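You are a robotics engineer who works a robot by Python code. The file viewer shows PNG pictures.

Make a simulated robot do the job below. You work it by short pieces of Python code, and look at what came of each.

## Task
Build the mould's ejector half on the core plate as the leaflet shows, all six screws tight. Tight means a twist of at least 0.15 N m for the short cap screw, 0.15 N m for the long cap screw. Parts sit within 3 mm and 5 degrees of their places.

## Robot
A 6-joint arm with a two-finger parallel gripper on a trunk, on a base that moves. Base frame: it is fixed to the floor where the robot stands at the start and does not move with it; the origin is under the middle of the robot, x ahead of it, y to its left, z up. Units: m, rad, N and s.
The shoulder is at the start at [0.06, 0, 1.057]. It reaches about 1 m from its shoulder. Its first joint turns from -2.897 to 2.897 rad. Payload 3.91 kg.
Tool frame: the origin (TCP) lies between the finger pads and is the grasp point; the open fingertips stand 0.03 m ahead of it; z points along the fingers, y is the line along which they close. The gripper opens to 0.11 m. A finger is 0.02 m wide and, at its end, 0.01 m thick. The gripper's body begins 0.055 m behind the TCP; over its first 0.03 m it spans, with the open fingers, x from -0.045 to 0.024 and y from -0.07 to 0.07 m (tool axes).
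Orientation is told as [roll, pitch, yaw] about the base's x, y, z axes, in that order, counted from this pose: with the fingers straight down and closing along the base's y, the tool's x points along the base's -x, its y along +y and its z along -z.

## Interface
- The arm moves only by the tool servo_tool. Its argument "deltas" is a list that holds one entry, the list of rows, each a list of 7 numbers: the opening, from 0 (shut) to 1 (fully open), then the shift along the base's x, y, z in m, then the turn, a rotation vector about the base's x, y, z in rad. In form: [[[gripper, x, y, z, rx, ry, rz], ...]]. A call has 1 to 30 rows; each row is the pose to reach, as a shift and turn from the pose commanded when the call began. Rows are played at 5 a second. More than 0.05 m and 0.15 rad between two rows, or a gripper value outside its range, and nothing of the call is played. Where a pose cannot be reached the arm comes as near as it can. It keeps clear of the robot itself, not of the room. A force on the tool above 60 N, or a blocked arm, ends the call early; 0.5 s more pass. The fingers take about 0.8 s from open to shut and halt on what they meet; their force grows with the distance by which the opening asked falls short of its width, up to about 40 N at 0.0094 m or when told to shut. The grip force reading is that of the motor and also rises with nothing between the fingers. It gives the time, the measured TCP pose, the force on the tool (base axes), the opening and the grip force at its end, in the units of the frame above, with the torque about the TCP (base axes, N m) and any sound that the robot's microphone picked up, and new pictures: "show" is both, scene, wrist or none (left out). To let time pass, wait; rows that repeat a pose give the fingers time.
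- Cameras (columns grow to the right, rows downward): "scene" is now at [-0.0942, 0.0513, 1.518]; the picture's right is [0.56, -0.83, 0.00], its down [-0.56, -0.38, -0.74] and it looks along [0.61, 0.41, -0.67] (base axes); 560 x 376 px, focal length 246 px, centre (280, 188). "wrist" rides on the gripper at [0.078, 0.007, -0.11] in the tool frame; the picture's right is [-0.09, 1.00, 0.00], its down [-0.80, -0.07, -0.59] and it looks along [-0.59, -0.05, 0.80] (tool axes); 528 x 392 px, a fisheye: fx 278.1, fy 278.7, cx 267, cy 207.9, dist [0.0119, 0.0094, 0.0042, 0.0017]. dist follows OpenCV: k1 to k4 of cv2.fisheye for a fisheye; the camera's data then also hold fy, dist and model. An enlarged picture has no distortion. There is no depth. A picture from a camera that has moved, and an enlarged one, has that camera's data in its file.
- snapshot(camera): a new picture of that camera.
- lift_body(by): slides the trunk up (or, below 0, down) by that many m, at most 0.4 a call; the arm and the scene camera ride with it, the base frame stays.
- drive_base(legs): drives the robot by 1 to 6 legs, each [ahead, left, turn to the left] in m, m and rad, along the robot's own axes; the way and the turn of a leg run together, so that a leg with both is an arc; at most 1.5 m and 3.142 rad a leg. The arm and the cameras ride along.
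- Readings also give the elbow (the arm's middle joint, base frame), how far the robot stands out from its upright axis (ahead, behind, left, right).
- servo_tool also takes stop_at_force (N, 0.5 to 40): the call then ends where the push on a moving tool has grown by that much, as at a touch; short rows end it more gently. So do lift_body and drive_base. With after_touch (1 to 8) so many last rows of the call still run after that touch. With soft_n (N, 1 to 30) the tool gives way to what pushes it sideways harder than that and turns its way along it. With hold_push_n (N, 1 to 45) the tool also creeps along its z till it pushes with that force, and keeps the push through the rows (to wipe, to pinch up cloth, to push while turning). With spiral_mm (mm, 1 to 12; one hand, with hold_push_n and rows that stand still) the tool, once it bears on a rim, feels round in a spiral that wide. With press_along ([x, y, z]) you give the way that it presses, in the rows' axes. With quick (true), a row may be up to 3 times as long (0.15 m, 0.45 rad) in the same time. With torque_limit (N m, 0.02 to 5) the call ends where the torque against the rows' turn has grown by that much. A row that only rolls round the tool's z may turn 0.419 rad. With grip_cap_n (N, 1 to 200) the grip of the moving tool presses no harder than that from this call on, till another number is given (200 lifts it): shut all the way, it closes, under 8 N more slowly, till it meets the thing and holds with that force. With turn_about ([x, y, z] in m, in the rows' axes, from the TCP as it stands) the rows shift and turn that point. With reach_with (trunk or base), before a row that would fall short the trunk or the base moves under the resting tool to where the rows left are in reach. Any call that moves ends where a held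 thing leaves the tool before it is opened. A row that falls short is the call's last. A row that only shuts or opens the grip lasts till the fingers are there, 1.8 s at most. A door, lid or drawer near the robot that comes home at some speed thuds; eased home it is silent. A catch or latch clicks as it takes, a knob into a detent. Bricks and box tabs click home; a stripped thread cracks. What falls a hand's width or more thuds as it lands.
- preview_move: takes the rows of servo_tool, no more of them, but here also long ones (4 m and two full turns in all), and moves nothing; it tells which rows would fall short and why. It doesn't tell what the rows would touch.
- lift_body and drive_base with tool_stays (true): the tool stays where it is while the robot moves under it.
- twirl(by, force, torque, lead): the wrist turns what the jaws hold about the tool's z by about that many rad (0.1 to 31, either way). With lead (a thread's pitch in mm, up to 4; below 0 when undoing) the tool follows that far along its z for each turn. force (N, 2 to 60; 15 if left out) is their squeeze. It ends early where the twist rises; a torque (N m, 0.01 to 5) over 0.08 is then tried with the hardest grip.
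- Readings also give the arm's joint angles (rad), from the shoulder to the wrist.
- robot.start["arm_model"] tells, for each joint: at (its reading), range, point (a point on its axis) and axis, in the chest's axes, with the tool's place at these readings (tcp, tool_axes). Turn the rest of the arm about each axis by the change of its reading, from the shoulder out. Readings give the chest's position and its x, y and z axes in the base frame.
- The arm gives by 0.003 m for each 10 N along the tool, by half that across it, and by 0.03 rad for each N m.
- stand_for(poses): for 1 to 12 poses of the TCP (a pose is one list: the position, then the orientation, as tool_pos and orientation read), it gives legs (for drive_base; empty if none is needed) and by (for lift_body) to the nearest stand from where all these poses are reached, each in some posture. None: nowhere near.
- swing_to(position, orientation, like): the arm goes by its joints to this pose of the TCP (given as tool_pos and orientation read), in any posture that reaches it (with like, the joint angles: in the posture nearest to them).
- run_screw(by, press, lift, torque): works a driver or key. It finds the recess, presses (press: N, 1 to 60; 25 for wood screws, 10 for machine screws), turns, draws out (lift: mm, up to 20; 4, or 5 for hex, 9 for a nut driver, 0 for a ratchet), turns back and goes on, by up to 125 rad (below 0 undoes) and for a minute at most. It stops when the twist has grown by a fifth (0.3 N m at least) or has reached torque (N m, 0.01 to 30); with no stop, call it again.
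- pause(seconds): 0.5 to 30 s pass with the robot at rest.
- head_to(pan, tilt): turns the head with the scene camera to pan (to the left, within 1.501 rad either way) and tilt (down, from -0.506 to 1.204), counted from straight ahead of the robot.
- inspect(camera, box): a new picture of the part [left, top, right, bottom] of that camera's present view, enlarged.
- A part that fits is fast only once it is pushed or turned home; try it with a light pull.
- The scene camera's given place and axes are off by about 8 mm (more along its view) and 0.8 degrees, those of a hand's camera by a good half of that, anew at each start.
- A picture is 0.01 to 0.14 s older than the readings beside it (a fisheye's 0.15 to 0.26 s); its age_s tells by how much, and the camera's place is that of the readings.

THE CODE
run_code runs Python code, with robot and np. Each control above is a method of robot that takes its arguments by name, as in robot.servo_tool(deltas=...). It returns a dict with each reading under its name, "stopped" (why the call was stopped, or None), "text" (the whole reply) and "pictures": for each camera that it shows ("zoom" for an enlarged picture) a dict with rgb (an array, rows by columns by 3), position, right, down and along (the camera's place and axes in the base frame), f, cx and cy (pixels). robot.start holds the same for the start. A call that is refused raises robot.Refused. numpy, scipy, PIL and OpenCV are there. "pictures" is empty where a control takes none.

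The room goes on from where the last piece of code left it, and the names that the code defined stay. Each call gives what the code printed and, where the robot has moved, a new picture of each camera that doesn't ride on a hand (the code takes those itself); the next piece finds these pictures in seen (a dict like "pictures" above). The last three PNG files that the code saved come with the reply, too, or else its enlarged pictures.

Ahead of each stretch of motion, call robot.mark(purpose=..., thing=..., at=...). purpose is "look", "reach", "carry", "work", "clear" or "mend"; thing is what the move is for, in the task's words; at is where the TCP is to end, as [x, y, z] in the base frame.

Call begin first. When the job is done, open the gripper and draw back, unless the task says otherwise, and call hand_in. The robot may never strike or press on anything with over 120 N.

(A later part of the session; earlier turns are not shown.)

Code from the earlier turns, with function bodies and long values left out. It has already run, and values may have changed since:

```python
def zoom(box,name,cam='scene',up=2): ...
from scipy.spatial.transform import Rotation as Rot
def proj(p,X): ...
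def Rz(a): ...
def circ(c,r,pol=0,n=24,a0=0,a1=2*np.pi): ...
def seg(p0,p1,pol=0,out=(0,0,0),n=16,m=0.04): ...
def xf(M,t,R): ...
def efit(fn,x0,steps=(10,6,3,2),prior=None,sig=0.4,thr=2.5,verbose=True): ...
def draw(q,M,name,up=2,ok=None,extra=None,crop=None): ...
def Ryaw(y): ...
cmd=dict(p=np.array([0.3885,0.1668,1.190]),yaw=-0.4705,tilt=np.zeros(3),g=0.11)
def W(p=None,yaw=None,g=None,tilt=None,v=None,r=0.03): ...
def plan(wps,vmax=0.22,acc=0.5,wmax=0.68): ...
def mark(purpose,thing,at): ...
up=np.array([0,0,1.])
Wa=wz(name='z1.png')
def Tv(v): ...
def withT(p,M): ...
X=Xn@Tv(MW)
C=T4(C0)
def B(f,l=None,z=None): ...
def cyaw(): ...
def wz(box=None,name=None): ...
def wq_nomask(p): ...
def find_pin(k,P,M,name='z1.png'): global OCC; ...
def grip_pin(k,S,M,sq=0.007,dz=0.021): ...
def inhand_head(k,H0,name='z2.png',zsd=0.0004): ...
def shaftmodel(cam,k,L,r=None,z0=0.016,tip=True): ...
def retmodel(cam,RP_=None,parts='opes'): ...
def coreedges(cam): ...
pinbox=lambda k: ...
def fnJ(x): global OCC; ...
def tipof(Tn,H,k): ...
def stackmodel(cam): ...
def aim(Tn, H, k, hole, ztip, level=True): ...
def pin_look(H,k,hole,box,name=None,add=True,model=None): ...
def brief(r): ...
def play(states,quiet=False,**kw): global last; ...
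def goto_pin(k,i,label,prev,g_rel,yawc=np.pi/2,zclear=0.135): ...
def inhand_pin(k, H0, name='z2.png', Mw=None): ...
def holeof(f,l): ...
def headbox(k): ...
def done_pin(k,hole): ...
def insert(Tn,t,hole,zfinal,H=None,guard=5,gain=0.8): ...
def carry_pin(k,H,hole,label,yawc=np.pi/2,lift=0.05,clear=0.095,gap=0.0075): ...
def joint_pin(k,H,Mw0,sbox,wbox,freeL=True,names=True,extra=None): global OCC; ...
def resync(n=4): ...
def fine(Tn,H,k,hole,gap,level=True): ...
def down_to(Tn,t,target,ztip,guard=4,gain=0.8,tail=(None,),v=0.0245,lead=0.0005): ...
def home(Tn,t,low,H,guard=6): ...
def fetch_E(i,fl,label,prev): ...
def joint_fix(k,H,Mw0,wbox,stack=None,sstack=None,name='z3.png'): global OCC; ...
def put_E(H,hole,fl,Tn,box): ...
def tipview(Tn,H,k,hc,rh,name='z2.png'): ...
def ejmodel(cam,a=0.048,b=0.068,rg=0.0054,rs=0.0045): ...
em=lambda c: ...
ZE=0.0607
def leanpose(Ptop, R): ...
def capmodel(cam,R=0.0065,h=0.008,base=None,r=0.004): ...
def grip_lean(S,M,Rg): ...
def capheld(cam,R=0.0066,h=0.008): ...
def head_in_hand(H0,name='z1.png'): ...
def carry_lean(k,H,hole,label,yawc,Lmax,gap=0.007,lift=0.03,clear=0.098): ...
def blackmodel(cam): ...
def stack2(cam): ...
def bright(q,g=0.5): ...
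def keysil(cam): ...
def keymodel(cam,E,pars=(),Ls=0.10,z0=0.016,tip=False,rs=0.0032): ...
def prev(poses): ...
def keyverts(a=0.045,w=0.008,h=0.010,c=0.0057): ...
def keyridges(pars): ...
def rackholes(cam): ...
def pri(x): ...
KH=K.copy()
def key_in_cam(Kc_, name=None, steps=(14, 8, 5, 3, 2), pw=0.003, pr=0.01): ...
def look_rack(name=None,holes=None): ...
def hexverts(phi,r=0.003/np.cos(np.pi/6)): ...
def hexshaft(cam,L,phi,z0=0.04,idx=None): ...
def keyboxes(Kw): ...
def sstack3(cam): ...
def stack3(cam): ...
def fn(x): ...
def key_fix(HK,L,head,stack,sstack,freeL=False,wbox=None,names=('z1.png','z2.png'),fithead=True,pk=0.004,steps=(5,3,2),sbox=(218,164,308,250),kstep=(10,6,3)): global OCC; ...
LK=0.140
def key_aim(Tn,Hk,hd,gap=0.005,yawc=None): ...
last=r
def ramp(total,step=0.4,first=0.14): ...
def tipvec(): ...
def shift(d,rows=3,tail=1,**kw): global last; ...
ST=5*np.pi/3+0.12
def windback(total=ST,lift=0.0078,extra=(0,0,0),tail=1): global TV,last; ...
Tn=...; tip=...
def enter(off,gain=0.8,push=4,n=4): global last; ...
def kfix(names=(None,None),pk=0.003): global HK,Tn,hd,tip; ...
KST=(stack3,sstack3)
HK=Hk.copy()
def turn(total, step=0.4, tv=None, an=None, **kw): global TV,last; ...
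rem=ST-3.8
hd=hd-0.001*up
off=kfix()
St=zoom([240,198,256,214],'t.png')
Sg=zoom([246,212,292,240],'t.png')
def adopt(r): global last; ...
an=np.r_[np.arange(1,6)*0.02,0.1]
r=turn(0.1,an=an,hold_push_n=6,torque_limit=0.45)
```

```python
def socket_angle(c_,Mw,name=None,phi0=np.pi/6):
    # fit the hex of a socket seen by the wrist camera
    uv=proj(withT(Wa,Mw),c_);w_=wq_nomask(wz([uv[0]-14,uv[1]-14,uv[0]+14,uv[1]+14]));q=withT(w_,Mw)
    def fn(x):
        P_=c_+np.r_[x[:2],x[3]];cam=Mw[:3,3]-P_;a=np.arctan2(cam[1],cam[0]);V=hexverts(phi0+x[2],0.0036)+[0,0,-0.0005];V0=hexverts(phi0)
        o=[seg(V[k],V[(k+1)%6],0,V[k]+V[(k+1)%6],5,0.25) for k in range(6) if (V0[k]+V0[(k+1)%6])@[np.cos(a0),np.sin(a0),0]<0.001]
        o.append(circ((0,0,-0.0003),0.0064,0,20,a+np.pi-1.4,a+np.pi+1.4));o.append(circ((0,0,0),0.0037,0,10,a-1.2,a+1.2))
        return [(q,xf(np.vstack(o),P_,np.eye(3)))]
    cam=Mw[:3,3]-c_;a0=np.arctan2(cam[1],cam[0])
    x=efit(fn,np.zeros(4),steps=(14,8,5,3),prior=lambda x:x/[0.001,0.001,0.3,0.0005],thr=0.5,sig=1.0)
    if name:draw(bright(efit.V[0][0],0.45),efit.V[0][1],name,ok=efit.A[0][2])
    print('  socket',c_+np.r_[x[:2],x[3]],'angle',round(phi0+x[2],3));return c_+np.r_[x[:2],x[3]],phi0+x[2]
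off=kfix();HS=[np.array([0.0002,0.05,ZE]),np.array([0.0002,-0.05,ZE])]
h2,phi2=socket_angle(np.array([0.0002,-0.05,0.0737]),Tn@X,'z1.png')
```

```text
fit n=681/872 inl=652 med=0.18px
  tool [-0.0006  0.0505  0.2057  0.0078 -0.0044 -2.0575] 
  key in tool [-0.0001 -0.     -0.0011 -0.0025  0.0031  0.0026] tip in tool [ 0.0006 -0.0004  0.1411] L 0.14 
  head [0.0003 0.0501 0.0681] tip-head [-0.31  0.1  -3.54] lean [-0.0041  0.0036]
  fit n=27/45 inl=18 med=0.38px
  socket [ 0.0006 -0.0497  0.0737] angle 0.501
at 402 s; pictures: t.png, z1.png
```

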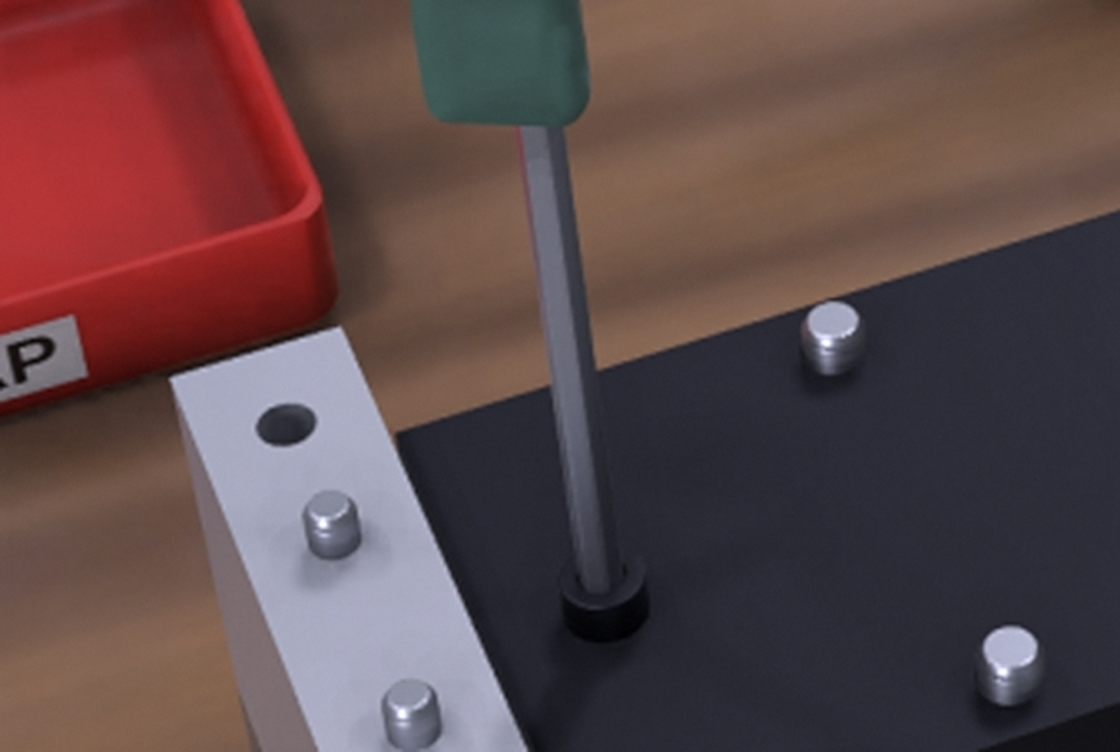

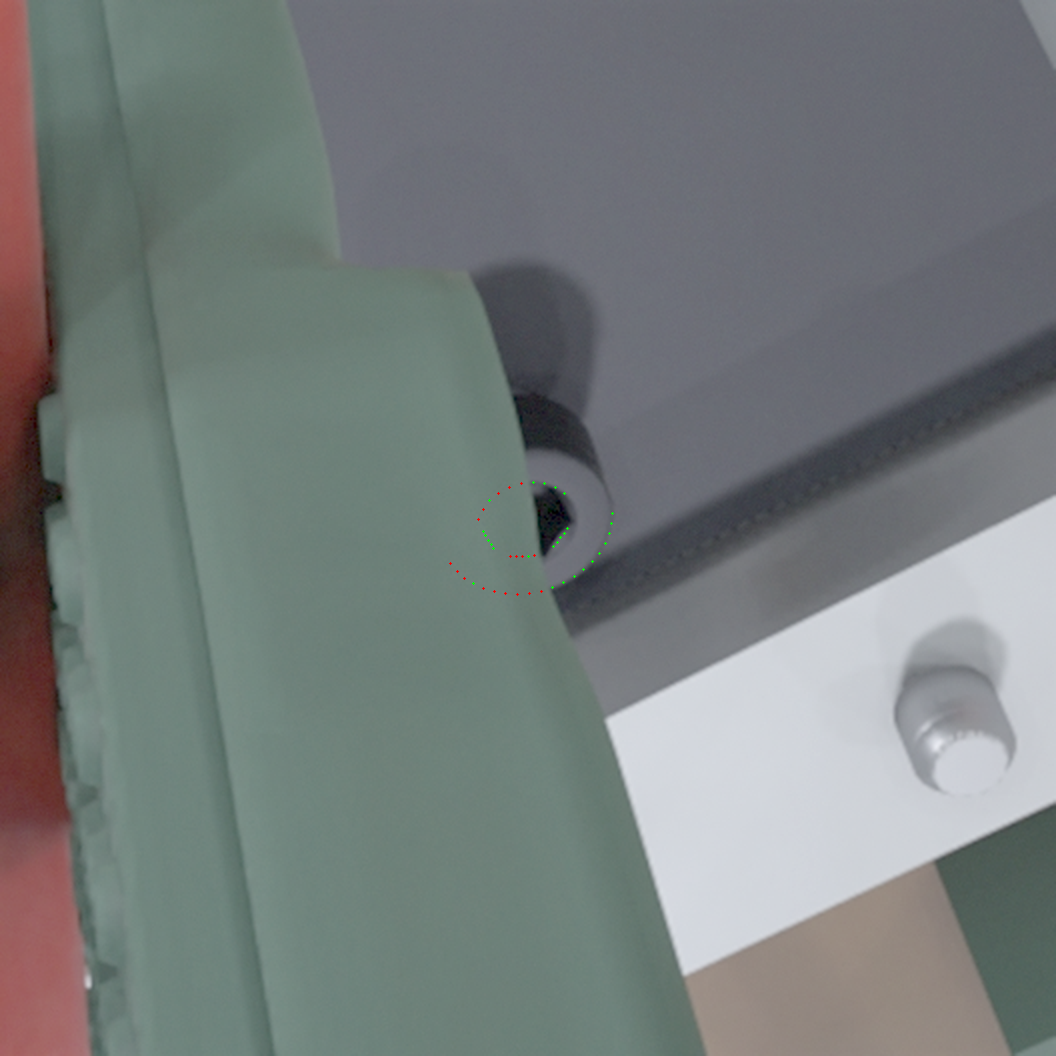

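```python
def key_to(hnew,yawc,gap=0.003,zc=None,label='short cap screw',back=0.1):
    global hd
    Rg=Ryaw(yawc);tp=(HK@[0,0,-LK,1])[:3];pg=hnew+gap*up-Rg@tp
    d=C[:3,:3]@(pg-Tn[:3,3]);c0=cmd['p'].copy();pe=c0+d;pe[2]=B(pg)[2]+0.001
    yw=cyaw()+yawc;zc=pe[2]+0.007 if zc is None else zc
    mark('reach',label,pe)
    s0_=np.r_[c0,cmd['yaw']+back*0.7,cmd['tilt'],0.0]
    play([s0_,np.r_[c0+0.003*up,cmd['yaw']+back,cmd['tilt'],0.0],np.r_[c0+0.010*up,cmd['yaw']+back,cmd['tilt'],0.0]],quiet=True)
    st=plan([W(np.r_[c0[:2],zc],r=0.006),W(np.r_[pe[:2],zc],yw,tilt=np.zeros(3),r=0.004),W(pe,v=0.02)],0.22,0.5,1.8)
    st+= [st[-1]]*2;r=play(st,quick=True);hd=hnew.copy();print('   j6',r['joint angles'][-1]);return r
mark('clear','short cap screw',cmd['p']+0.018*up)
r=key_to(np.array([0.0002,-0.05,0.0737]),2.615)
off=kfix(names=(None,'z2.png'))
```

```text
t=407.2 pos [0.4862, 0.4305, 1.1168] ori [0.004, 0.006, -3.132] F [0.3, -0.4, 1.3] M [-0.04, -0.03, 0.01] gap 0.0152 gf 40.0 | cmd [0.4853 0.432  1.1196] 3.1594 stop:  {'mean force': [0.23, -0.31, 0.59]}
   j6 -2.588
  fit n=717/872 inl=696 med=0.20px
  tool [ 0.0015 -0.0521  0.2155  0.0026  0.0023  2.6082] 
  key in tool [-0.0001 -0.     -0.0011 -0.0009  0.0046  0.0009] tip in tool [ 0.0008 -0.0001  0.1411] L 0.14 
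  head [ 0.0003 -0.0499  0.0738] tip-head [ 2.03 -2.98  0.65] lean [-0.005  0.005]
at 407 s; pictures: scene, t.png, z2.png
```

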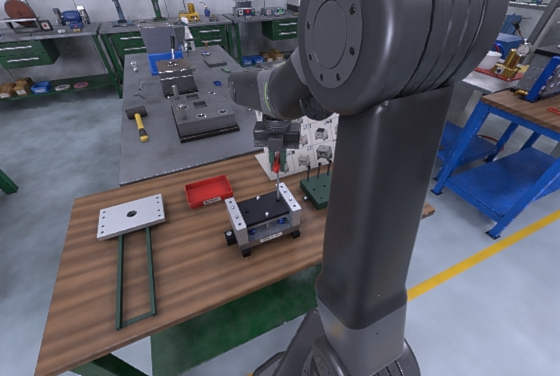

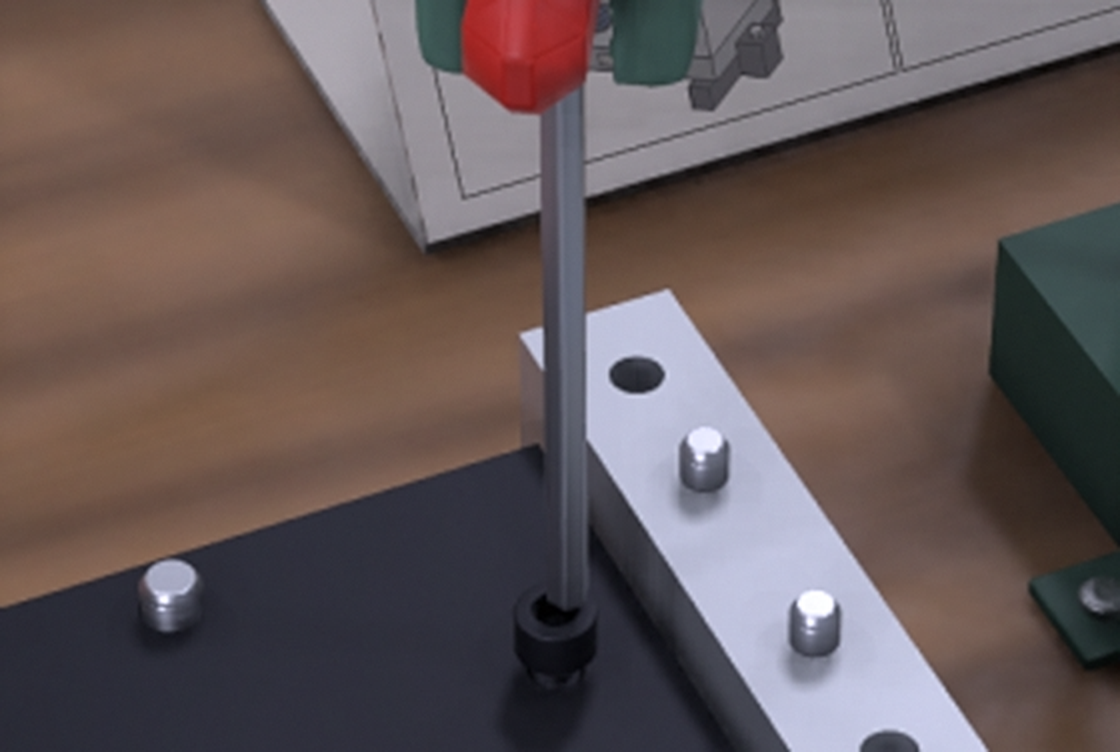

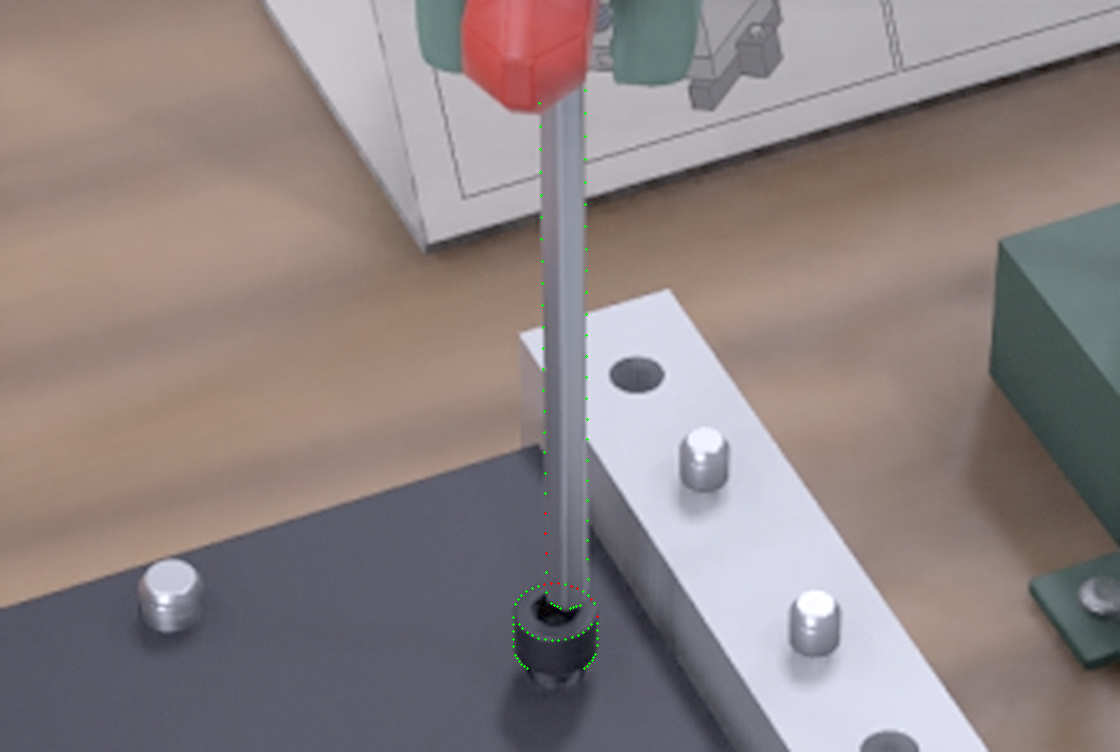

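```python
def center_and_enter(off,tol=0.0011):
    for it in range(3):
        if np.linalg.norm(off[:2])<=tol:break
        shift(C[:3,:3]@np.r_[-off[:2]*0.85,max(0,0.002-off[2])],rows=2,tail=2);off=kfix()
    if np.linalg.norm(off[:2])>tol:return off
    enter(off,gain=0.6,n=int(np.clip(np.ceil((off[2]+0.004)/0.0014),4,8)));return kfix()
mark('work','short cap screw',cmd['p']-0.012*up)
off=center_and_enter(off)
St=zoom([270,188,286,204],'t.png');draw(bright(St,0.5),None,'z3.png')
```

```text
t=408.1 pos [0.4829, 0.4321, 1.1163] ori [0.004, 0.004, -3.132] F [-0.4, 0.6, -1.3] M [-0.03, 0.0, -0.06] gap 0.0152 gf 39.8 | cmd [0.4825 0.4332 1.1209] 3.1594 stop:  {'mean force': [-0.31, 0.4, -0.39]}
  fit n=715/872 inl=693 med=0.21px
  tool [-0.0004 -0.0493  0.2159  0.0022  0.0017  2.6075] 
  key in tool [-0.0001 -0.0001 -0.0013 -0.0018  0.0056  0.    ] tip in tool [ 0.0009 -0.0003  0.1412] L 0.14 
  head [ 0.0003 -0.0499  0.0738] tip-head [0.36 0.05 0.78] lean [-0.006  0.004]
t=409.2 pos [0.482, 0.4319, 1.1131] ori [0.004, 0.006, -3.132] F [-0.5, 0.0, 0.1] M [-0.01, -0.02, -0.01] gap 0.0152 gf 40.1 | cmd [0.4823 0.433  1.1131] 3.1594 stop:  {'mean force': [0.15, 0.2, -0.56]}
  fit n=703/872 inl=680 med=0.21px
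  tool [-0.0002 -0.0496  0.2124  0.0015  0.0021  2.6074] 
  key in tool [ 0.     -0.0001 -0.0016 -0.0005 -0.0021  0.0005] tip in tool [-0.0003 -0.0001  0.1417] L 0.1401 
  head [ 0.0003 -0.0498  0.0737] tip-head [-0.64  0.15 -2.95] lean [0.0005 0.0009]
at 409 s; pictures: scene, t.png, z3.png
```

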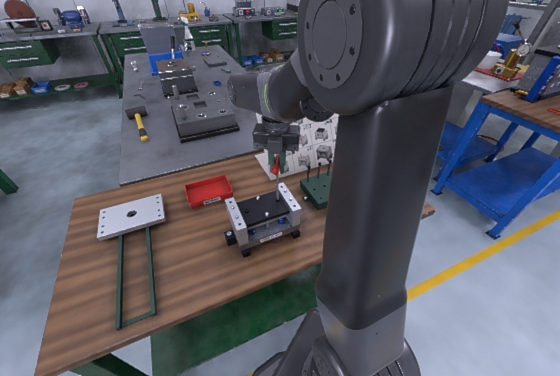

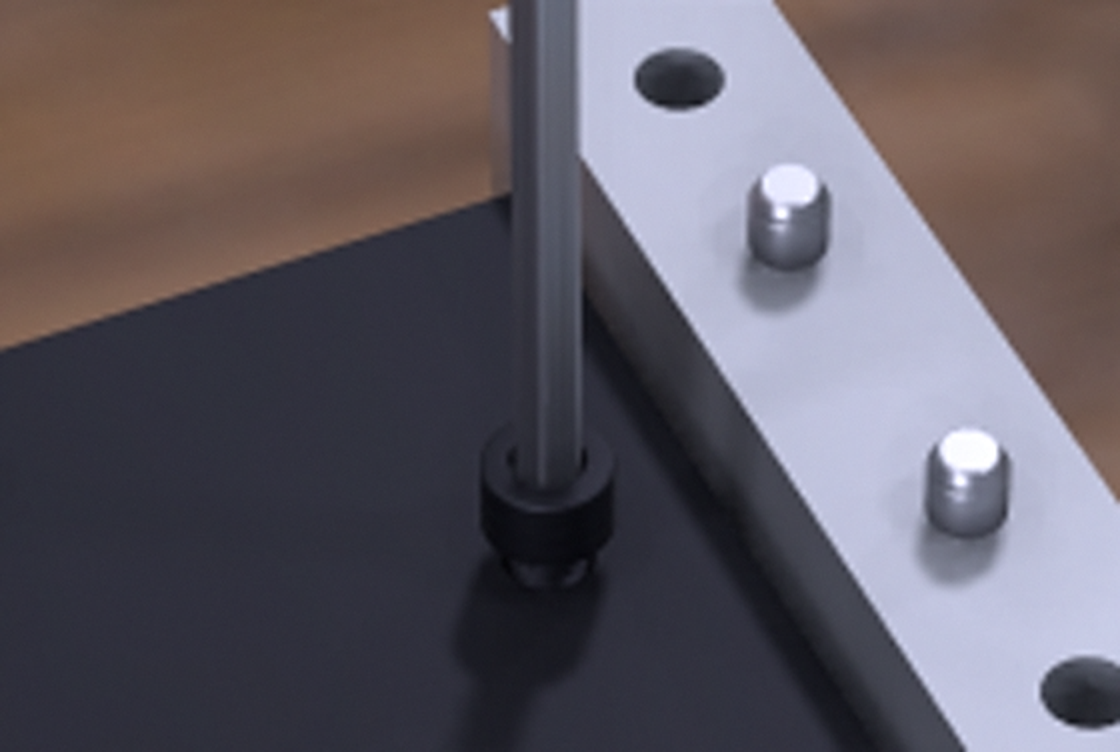

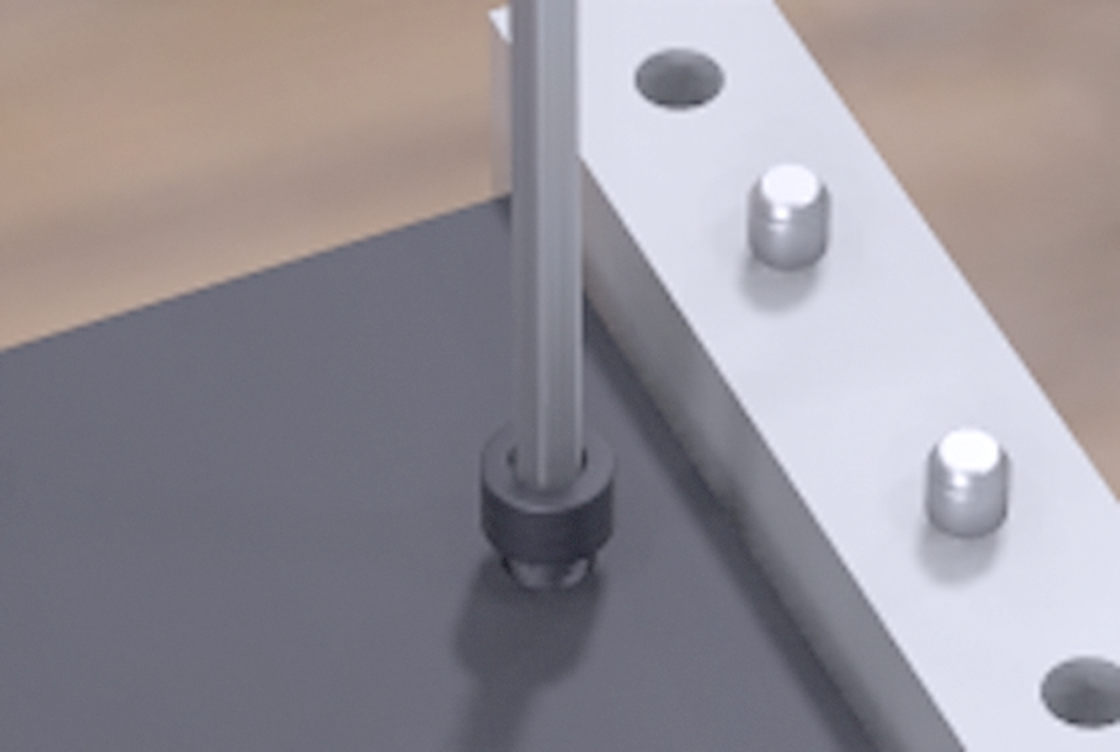

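```python
HK=HK@Tv(np.r_[0,0,0.0003,0,0.0065,0]);print((HK@[0,0,-LK,1])[:3])
def kfix(names=(None,None),pk=0.003):
    global HK,Tn,tip,hd
    Tn,Hk,_,h2,tip=key_fix(HK,LK,hd,KST[0],KST[1],names=names,pk=pk);hd=np.r_[0.7*hd[:2]+0.3*h2[:2],0.5*(hd[2]+h2[2])]
    if tip[2]>hd[2]+0.0005:HK=Hk
    return tip-hd
def stroke(zseat,lim=0.25,margin=1.6):
    global hd
    rem=(hd[2]-zseat)/0.000199
    if rem>ST+margin:r=turn(ST,0.4,hold_push_n=6,torque_limit=lim);done=ST
    else:
        fast=min(max(rem-margin,0),ST);st=[];a=0
        while a<ST-1e-6 and len(st)<30:
            s=min(0.14*(len(st)+1),0.4,max(0.13,(fast-a)*0.5+0.1),ST-a);st.append(s);a+=s
        r=turn(a,an=np.cumsum(st),hold_push_n=6,torque_limit=lim);done=a
        if not r['stopped'] and ST-a>0.02:r=turn(ST-a,an=ramp(ST-a,0.13,0.08),tv=TV,hold_push_n=6,torque_limit=lim);done=ST
    if not r['stopped']:hd=hd-0.00104*up
    return r
def drive(zseat,nmax=8):
    for i in range(nmax):
        r=stroke(zseat)
        if r['stopped']:return 'torque'
        windback(tail=2);off=kfix();off=center_and_enter(off)
        if off[2]>-0.0022:return 'not in'
    return 'more'
res=drive(0.0681,3);print(res)
St=zoom([270,188,286,204],'t.png');draw(bright(St,0.5),None,'z3.png')
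```

```text
[ 0.0006 -0.0001  0.1413]
t=413.1 pos [0.4817, 0.4311, 1.1112] ori [0.009, 0.012, -2.203] F [1.0, 0.3, 5.9] M [0.06, -0.07, 0.04] gap 0.0152 gf 40.2 | cmd [0.4825 0.4317 1.1112] -2.1966 stop:  {}
   j6 2.77 turned 5.356 
t=417.4 pos [0.4816, 0.4337, 1.1155] ori [0.011, 0.009, -3.131] F [0.2, 0.3, -1.0] M [-0.01, 0.0, -0.02] gap 0.0152 gf 39.7 | cmd [0.4823 0.433  1.1155] 3.1594 stop:  {'mean force': [0.25, -0.04, -0.54]}
   j6 -2.574
  fit n=708/872 inl=688 med=0.25px
  tool [-0.0011 -0.0481  0.215   0.008   0.0082  2.6082] 
  key in tool [-0.0001 -0.0001 -0.0014 -0.0029  0.0032 -0.0011] tip in tool [ 0.0005 -0.0005  0.1414] L 0.14 
  head [ 0.0003 -0.0498  0.0722] tip-head [-0.3   0.27  1.37] lean [-0.0073  0.0102]
t=418.5 pos [0.4814, 0.4328, 1.1117] ori [0.009, 0.01, -3.132] F [0.0, -0.2, 1.2] M [0.03, 0.02, 0.0] gap 0.0152 gf 39.9 | cmd [0.4825 0.4329 1.1117] 3.1594 stop:  {'mean force': [0.21, -0.12, -0.39]}
  fit n=708/872 inl=686 med=0.20px
  tool [-0.0008 -0.0485  0.21    0.0055  0.01    2.6061] 
  key in tool [-0.0001 -0.0001 -0.0013 -0.0013  0.0015 -0.0003] tip in tool [ 0.0003 -0.0003  0.1414] L 0.14 
  head [ 0.0003 -0.0498  0.0723] tip-head [-0.   -0.03 -3.65] lean [-0.0077  0.0094]
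t=422.4 pos [0.4832, 0.4304, 1.1096] ori [0.0, 0.007, -2.201] F [-0.8, 0.5, 7.5] M [0.05, 0.1, 0.01] gap 0.0152 gf 40.3 | cmd [0.4827 0.4311 1.1096] -2.1966 stop:  {}
   j6 2.759 turned 5.356 
t=426.7 pos [0.4839, 0.4308, 1.1152] ori [0.009, 0.001, -3.129] F [0.1, 0.2, -0.1] M [-0.01, -0.01, 0.03] gap 0.0152 gf 40.4 | cmd [0.4825 0.4329 1.1152] 3.1594 stop:  {'mean force': [-0.23, -0.32, -1.13]}
   j6 -2.581
  fit n=713/872 inl=694 med=0.20px
  tool [ 0.0003 -0.0493  0.2131  0.0051  0.0012  2.6111] 
  key in tool [-0.0001 -0.     -0.0012  0.003   0.0073  0.0006] tip in tool [0.0012 0.0004 0.1411] L 0.14 
  head [ 0.0003 -0.0499  0.0716] tip-head [ 0.59 -1.06  0.38] lean [-0.0032  0.0113]
t=427.6 pos [0.4831, 0.4331, 1.1167] ori [0.009, 0.001, -3.131] F [-0.4, -0.7, -1.6] M [-0.01, 0.0, 0.03] gap 0.0152 gf 39.2 | cmd [0.4816 0.4335 1.1167] 3.1594 stop:  {'mean force': [-0.05, -0.28, -0.53]}
  fit n=710/872 inl=693 med=0.23px
  tool [-0.0005 -0.0485  0.2149  0.0082  0.0006  2.6079] 
  key in tool [-0.0001 -0.0001 -0.0013 -0.0017  0.0044 -0.0013] tip in tool [ 0.0007 -0.0003  0.1413] L 0.14 
  head [ 0.0003 -0.0499  0.0713] tip-head [-0.55  0.37  2.35] lean [-0.001   0.0081]
t=429.1 pos [0.4824, 0.4328, 1.1115] ori [0.007, 0.003, -3.131] F [0.1, 0.2, -1.2] M [0.01, -0.05, 0.03] gap 0.0152 gf 40.0 | cmd [0.482  0.4335 1.1115] 3.1594 stop:  {'mean force': [0.63, 0.21, -0.13]}
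  fit n=705/872 inl=681 med=0.20px
  tool [ 0.     -0.049   0.2097  0.0051  0.0024  2.6077] 
  key in tool [-0.     -0.0001 -0.0015 -0.0003 -0.0001 -0.0004] tip in tool [-0.     -0.0001  0.1415] L 0.14 
  head [ 0.0003 -0.0498  0.0712] tip-head [-0.34  0.12 -3.14] lean [0.0004 0.0054]
t=433.0 pos [0.4816, 0.4313, 1.11] ori [0.006, 0.005, -2.206] F [1.6, 0.6, 6.0] M [0.11, -0.08, 0.01] gap 0.0152 gf 40.0 | cmd [0.4819 0.4323 1.11  ] -2.1966 stop:  {}
   j6 2.772 turned 5.356 
t=437.3 pos [0.4821, 0.4318, 1.1149] ori [0.01, 0.002, -3.129] F [-0.2, -0.3, -1.0] M [0.01, 0.03, -0.01] gap 0.0152 gf 40.2 | cmd [0.482  0.4335 1.1149] 3.1594 stop:  {'mean force': [-0.23, -0.25, -0.47]}
   j6 -2.578
  fit n=706/872 inl=689 med=0.23px
  tool [-0.0005 -0.049   0.2139  0.0068  0.0011  2.6052] 
  key in tool [-0.0001 -0.0001 -0.0015 -0.0012  0.0045 -0.0017] tip in tool [ 0.0007 -0.0003  0.1414] L 0.14 
  head [ 0.0003 -0.05    0.0705] tip-head [-0.42  0.02  1.95] lean [-0.0019  0.0077]
t=438.6 pos [0.4832, 0.4316, 1.1097] ori [0.006, 0.003, -3.135] F [-0.8, 0.2, 1.4] M [0.02, -0.02, -0.02] gap 0.0152 gf 39.5 | cmd [0.4822 0.4336 1.1097] 3.1594 stop:  {'mean force': [0.11, 0.03, -0.05]}
  fit n=703/872 inl=683 med=0.20px
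  tool [ 0.0002 -0.0492  0.2078  0.0044  0.0021  2.606 ] 
  key in tool [-0.     -0.0001 -0.0014  0.0003  0.0029 -0.0013] tip in tool [ 0.0005 -0.0001  0.1415] L 0.14 
  head [ 0.0003 -0.0498  0.0702] tip-head [ 0.25 -0.21 -3.84] lean [-0.0019  0.0066]
more
at 439 s; pictures: scene, t.png, z3.png
```

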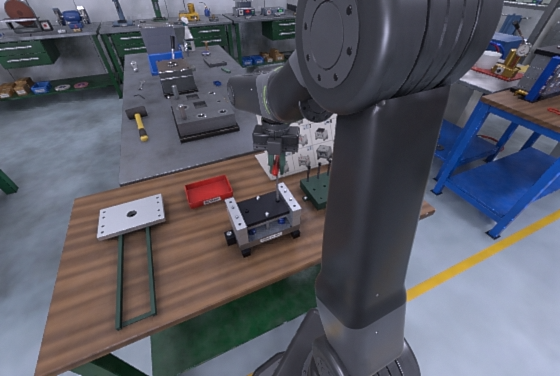

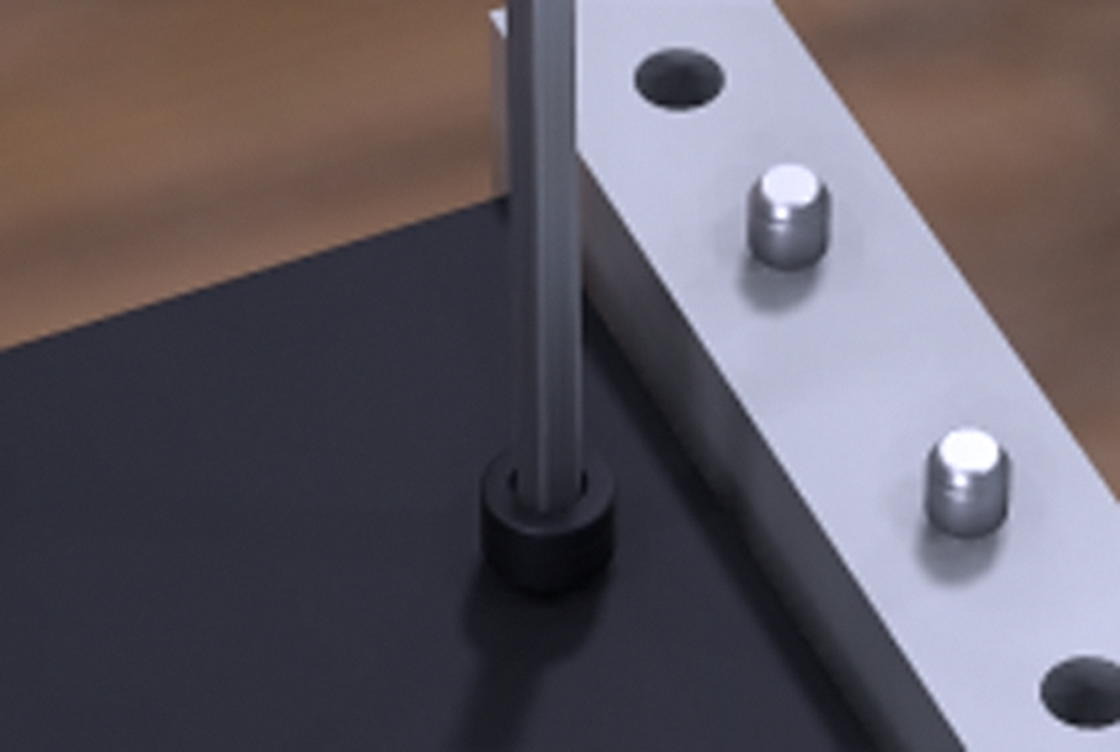

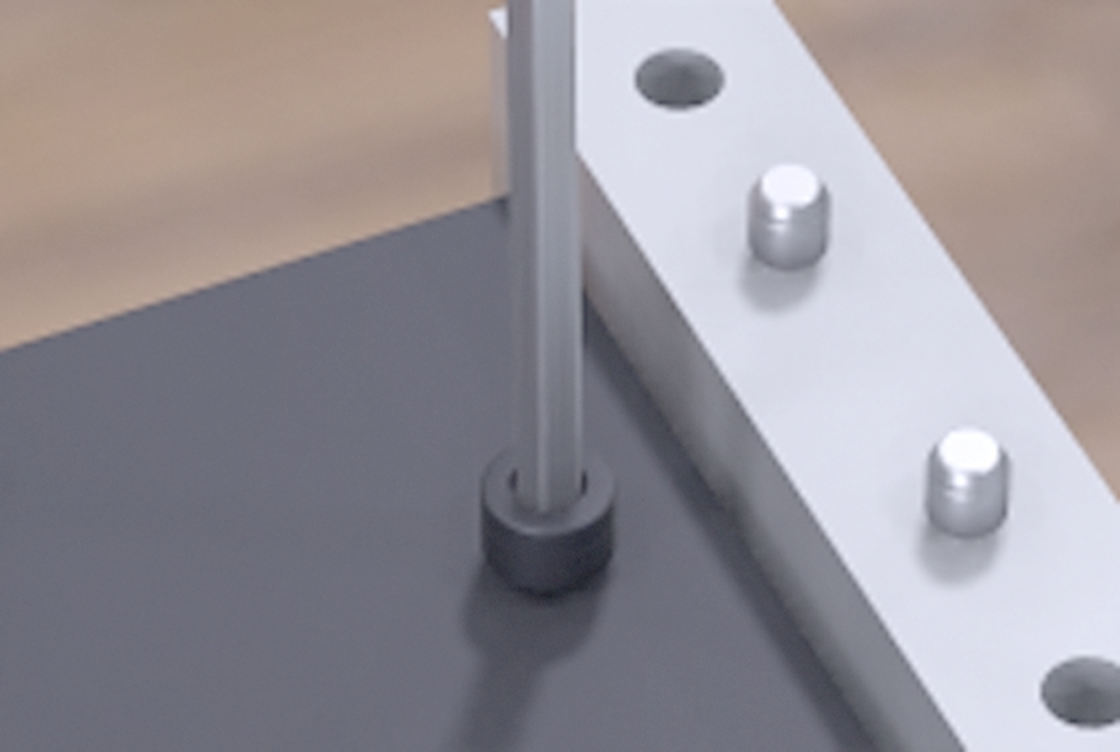

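```python
import io,contextlib
def drive(zseat,nmax=8):
    for i in range(nmax):
        buf=io.StringIO()
        with contextlib.redirect_stdout(buf):
            r=stroke(zseat)
        print('stroke t',r['clock'],'F',r['contact_force'],'M',r['moment'],'j6',r['joint angles'][-1],r['stopped'] or '')
        if r['stopped']:return 'torque'
        with contextlib.redirect_stdout(buf):
            windback(lift=0.0062+0.0004*max(r['contact_force'][2],3),tail=2);o1=kfix();off=center_and_enter(o1)
        print('   off',(o1*1e3).round(1),'->',(off*1e3).round(1),'head z',hd[2].round(4))
        if off[2]>-0.0022:return 'not in'
    return 'more'
def snug(a=0.11,lim=0.5):
    adopt(last);an=np.r_[np.arange(1,6)*a/5,a];return turn(a,an=an,hold_push_n=6,torque_limit=lim)
res=drive(0.0681,4);print(res)
if res=='torque' and last['joint angles'][-1]<2.76:r=snug()
St=zoom([270,188,286,204],'t.png');draw(bright(St,0.5),None,'z3.png')
```

```text
stroke t 442.5 F [0.1, 1.1, 4.3] M [0.11, -0.05, 0.01] j6 2.768 
   off [0.1 0.1 1.5] -> [ 0.1 -0.2 -3.6] head z 0.0693
stroke t 451.7 F [0.1, 0.4, 0.5] M [0.08, -0.06, -0.01] j6 2.04 stopped in row 14: the torque grew by the amount asked; the commanded pose is now the measured one
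torque
t=453.9 pos [0.4821, 0.4318, 1.1082] ori [0.008, 0.0, -1.575] F [0.5, 0.8, 6.9] M [-0.06, 0.1, 0.23] gap 0.0152 gf 40.2 | cmd [0.4818 0.4316 1.1082] -1.583 stop:  {}
   j6 2.142 turned 0.11
at 454 s; pictures: scene, t.png, z3.png
```

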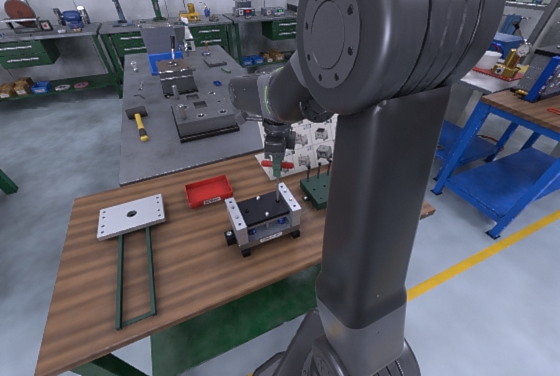

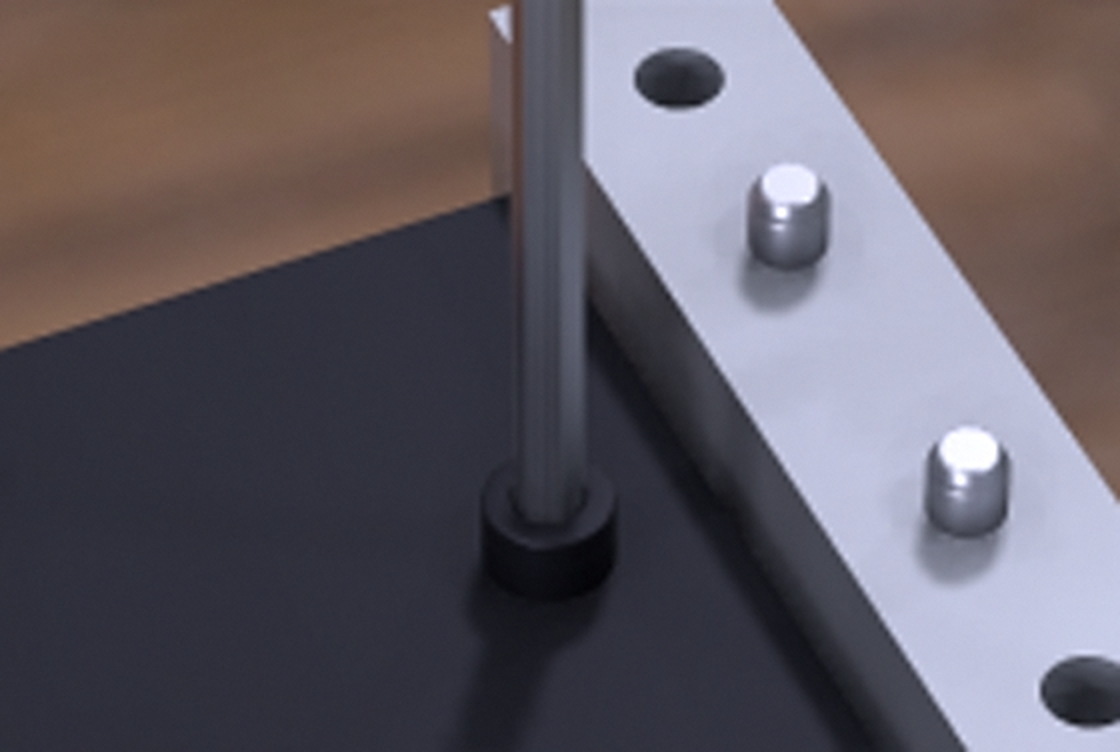

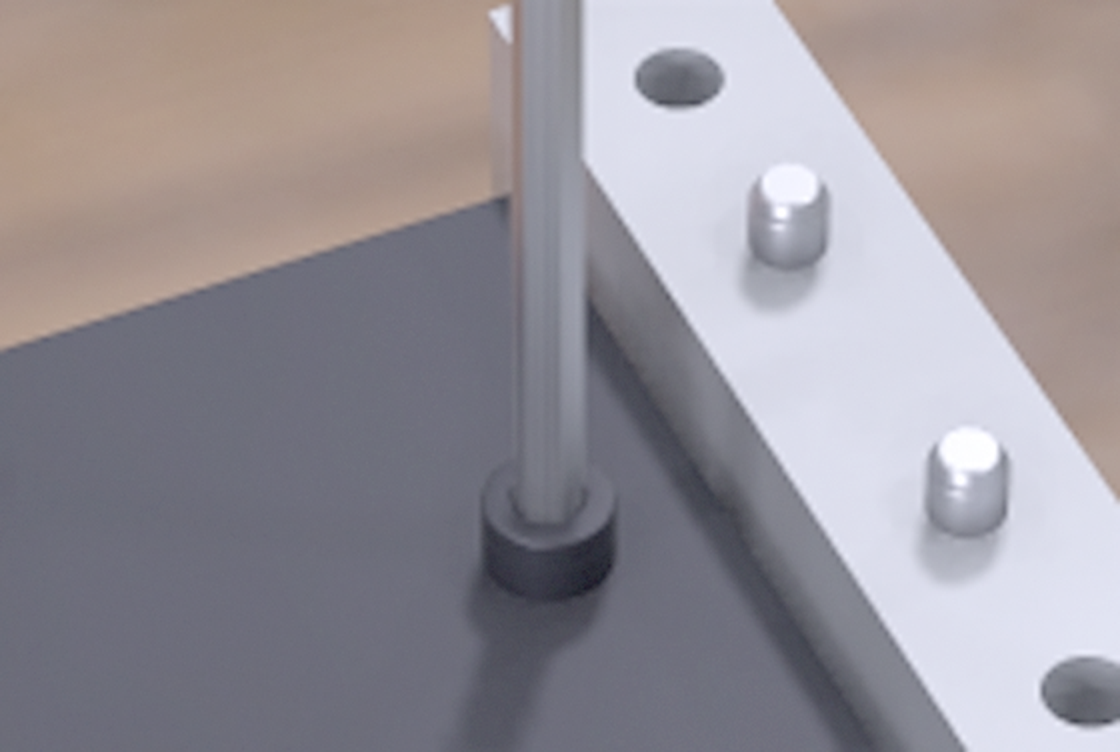

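```python
r=turn(0.07,an=np.r_[np.arange(1,4)*0.07/3,0.07],tv=TV,hold_push_n=6,torque_limit=0.4)
off=kfix()
```

```text
t=455.0 pos [0.4819, 0.432, 1.1082] ori [0.01, 0.0, -1.648] F [1.4, 0.6, 3.3] M [0.0, 0.11, 0.27] gap 0.0152 gf 39.7 | cmd [0.4818 0.4316 1.1082] -1.653 stop:  {}
   j6 2.217 turned 0.07 
  fit n=663/872 inl=632 med=0.18px
  tool [-0.0005 -0.0496  0.2059  0.0084 -0.0005 -2.1892] 
  key in tool [-0.0001 -0.0001 -0.0011 -0.0017  0.0006  0.0027] tip in tool [ 0.0002 -0.0003  0.1411] L 0.14 
  head [ 0.0003 -0.0499  0.0686] tip-head [-0.01 -0.09 -3.8 ] lean [-0.0055  0.0038]
at 455 s; pictures: scene, t.png
```

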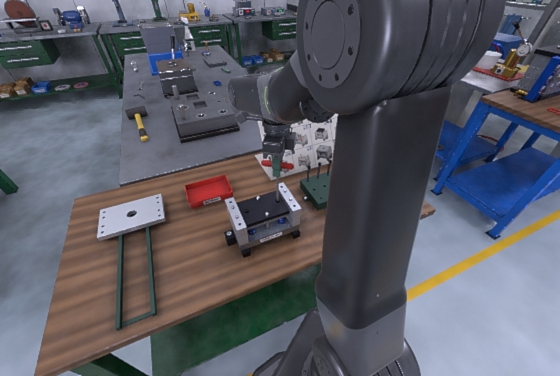

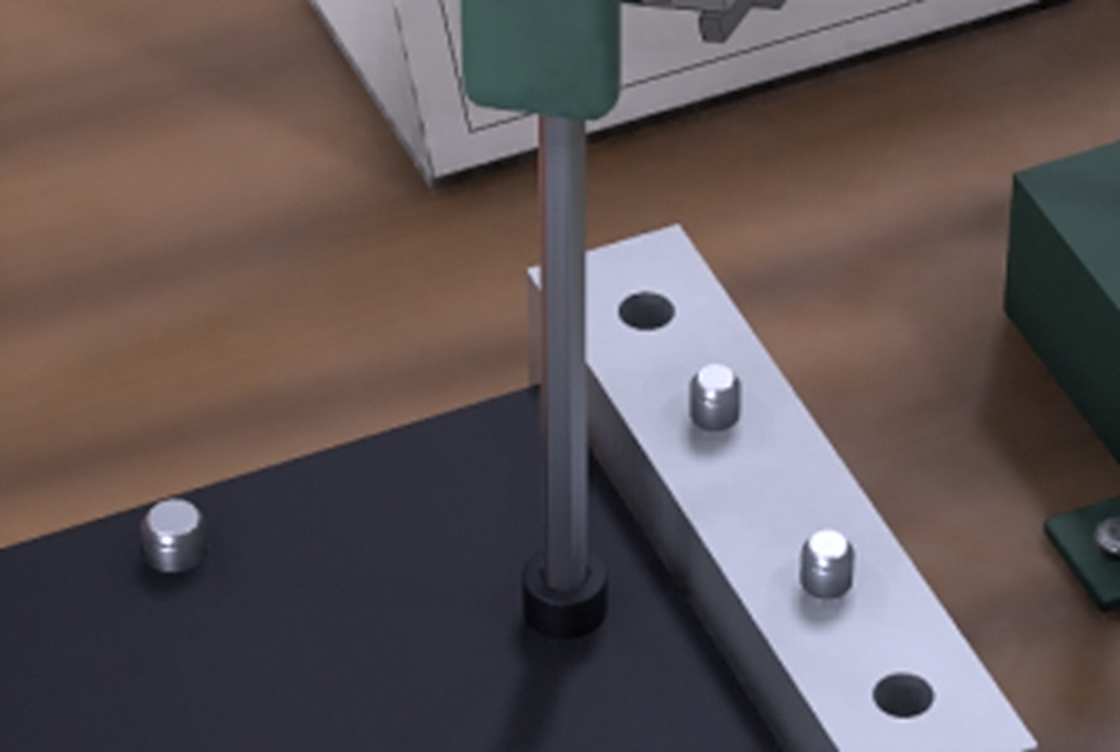

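```python
r=turn(0.11,an=np.r_[np.arange(1,4)*0.11/3,0.11],tv=TV,hold_push_n=6,torque_limit=0.3)
off=kfix()
```

```text
t=456.1 pos [0.4822, 0.432, 1.1082] ori [0.009, -0.002, -1.754] F [0.6, -0.4, 4.2] M [-0.02, 0.07, 0.3] gap 0.0152 gf 39.7 | cmd [0.4818 0.4317 1.1082] -1.763 stop:  {}
   j6 2.323 turned 0.11 
  fit n=680/872 inl=649 med=0.19px
  tool [-0.0005 -0.0496  0.2058  0.009   0.     -2.2942] 
  key in tool [-0.0001 -0.0001 -0.0011 -0.0005  0.0012  0.004 ] tip in tool [ 0.0002 -0.0001  0.1411] L 0.14 
  head [ 0.0003 -0.0499  0.0687] tip-head [ 0.17 -0.21 -4.  ] lean [-0.0072  0.0046]
at 456 s; pictures: scene, t.png
```

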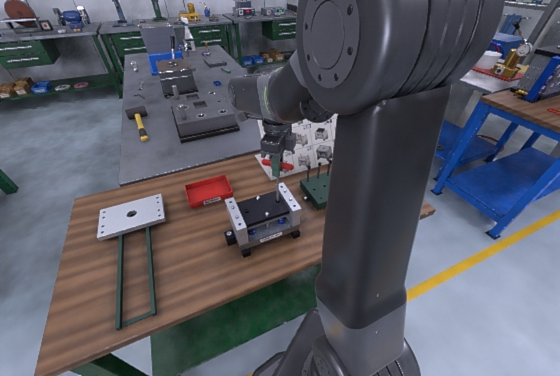

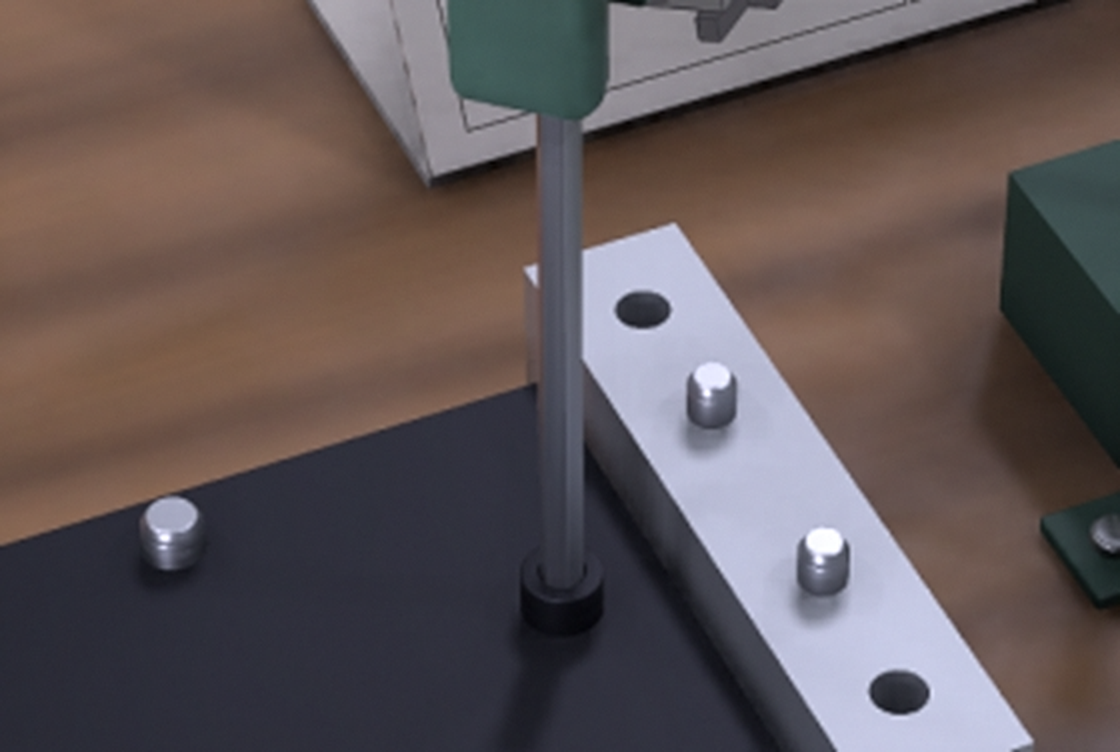

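```python
def key_out(back=0.05):
    c0=cmd['p'].copy();st=[np.r_[c0+0.001*up,cmd['yaw']+back,cmd['tilt'],0.0],np.r_[c0+0.005*up,cmd['yaw']+back,cmd['tilt'],0.0],np.r_[c0+0.012*up,cmd['yaw']+back,cmd['tilt'],0.0]]
    return st
def key_home(zc):
    # from a socket to the rack, in one flowing move
    c0=cmd['p'].copy();tp=(HK@[0,0,-LK,1])[:3];pg=np.array([KH[0,3],KH[1,3],-0.016+0.007])-Ryaw(0)@tp
    off=cmd['p']-B(Tn[:3,3]);off[2]=0.0015;pe=B(pg)+off+C[:3,:3]@np.array([-0.001,0.001,0])
    mark('carry','hex key',B(KH[:3,3])+0.002*up)
    pre_=key_out();keep=dict(cmd);cmd.update(p=pre_[-1][:3].copy(),yaw=float(pre_[-1][3]))
    st=plan([W(np.r_[c0[:2],B(0,0,zc)[2]],r=0.012),W(B(0.06,-0.27,zc),cyaw()-0.3,r=0.06),W(np.r_[pe[:2],B(0,0,0.222)[2]],cyaw(),tilt=np.zeros(3),r=0.025),W(pe+0.006*up,r=0),W(pe,v=0.02)],0.22,0.5,0.68)
    cmd.update(keep);st=pre_+st+[st[-1]]*2;return play(st)
r=key_home(0.243)
M,Tn=look_rack('z1.png');Kt=key_in_cam(HK,None,pw=0.0005,pr=0.004)
print('tip in tool',(HK@[0,0,-LK,1])[:3],(Kt@[0,0,-LK,1])[:3]);tip=(Tn@HK@[0,0,-LK,1])[:3];print('tip-hole',(tip-[KH[0,3],KH[1,3],-0.016])*1e3,(Tn@HK)[:2,2])
w0=wz(None,'z2.png');zoom([330,120,400,190],'z3.png');
```

```text
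t=462.8 pos [0.7766, 0.1478, 1.0314] ori [0.003, 0.006, 0.543] F [-0.3, 0.8, -0.6] M [0.01, 0.0, 0.02] gap 0.0152 gf 39.5 | cmd [0.7756 0.1493 1.0348] 0.5444 stop:  {'mean force': [0.0, -0.12, -0.66]}
  fit n=136/240 inl=119 med=0.21px
  tool in core [ 0.1048 -0.4447  0.1301  0.0017  0.0052 -0.0022] sd [0.0002 0.0003 0.0002 0.0013 0.0006 0.0006]
  fit n=54/108 inl=48 med=0.19px
tip in tool [ 0.0003 -0.0003  0.1415] [ 0.0003 -0.0008  0.1414]
tip-hole [-1.5248 -0.1644  4.5983] [ 0.0074 -0.0002]
at 463 s; pictures: scene, z1.png, z2.png, z3.png
```

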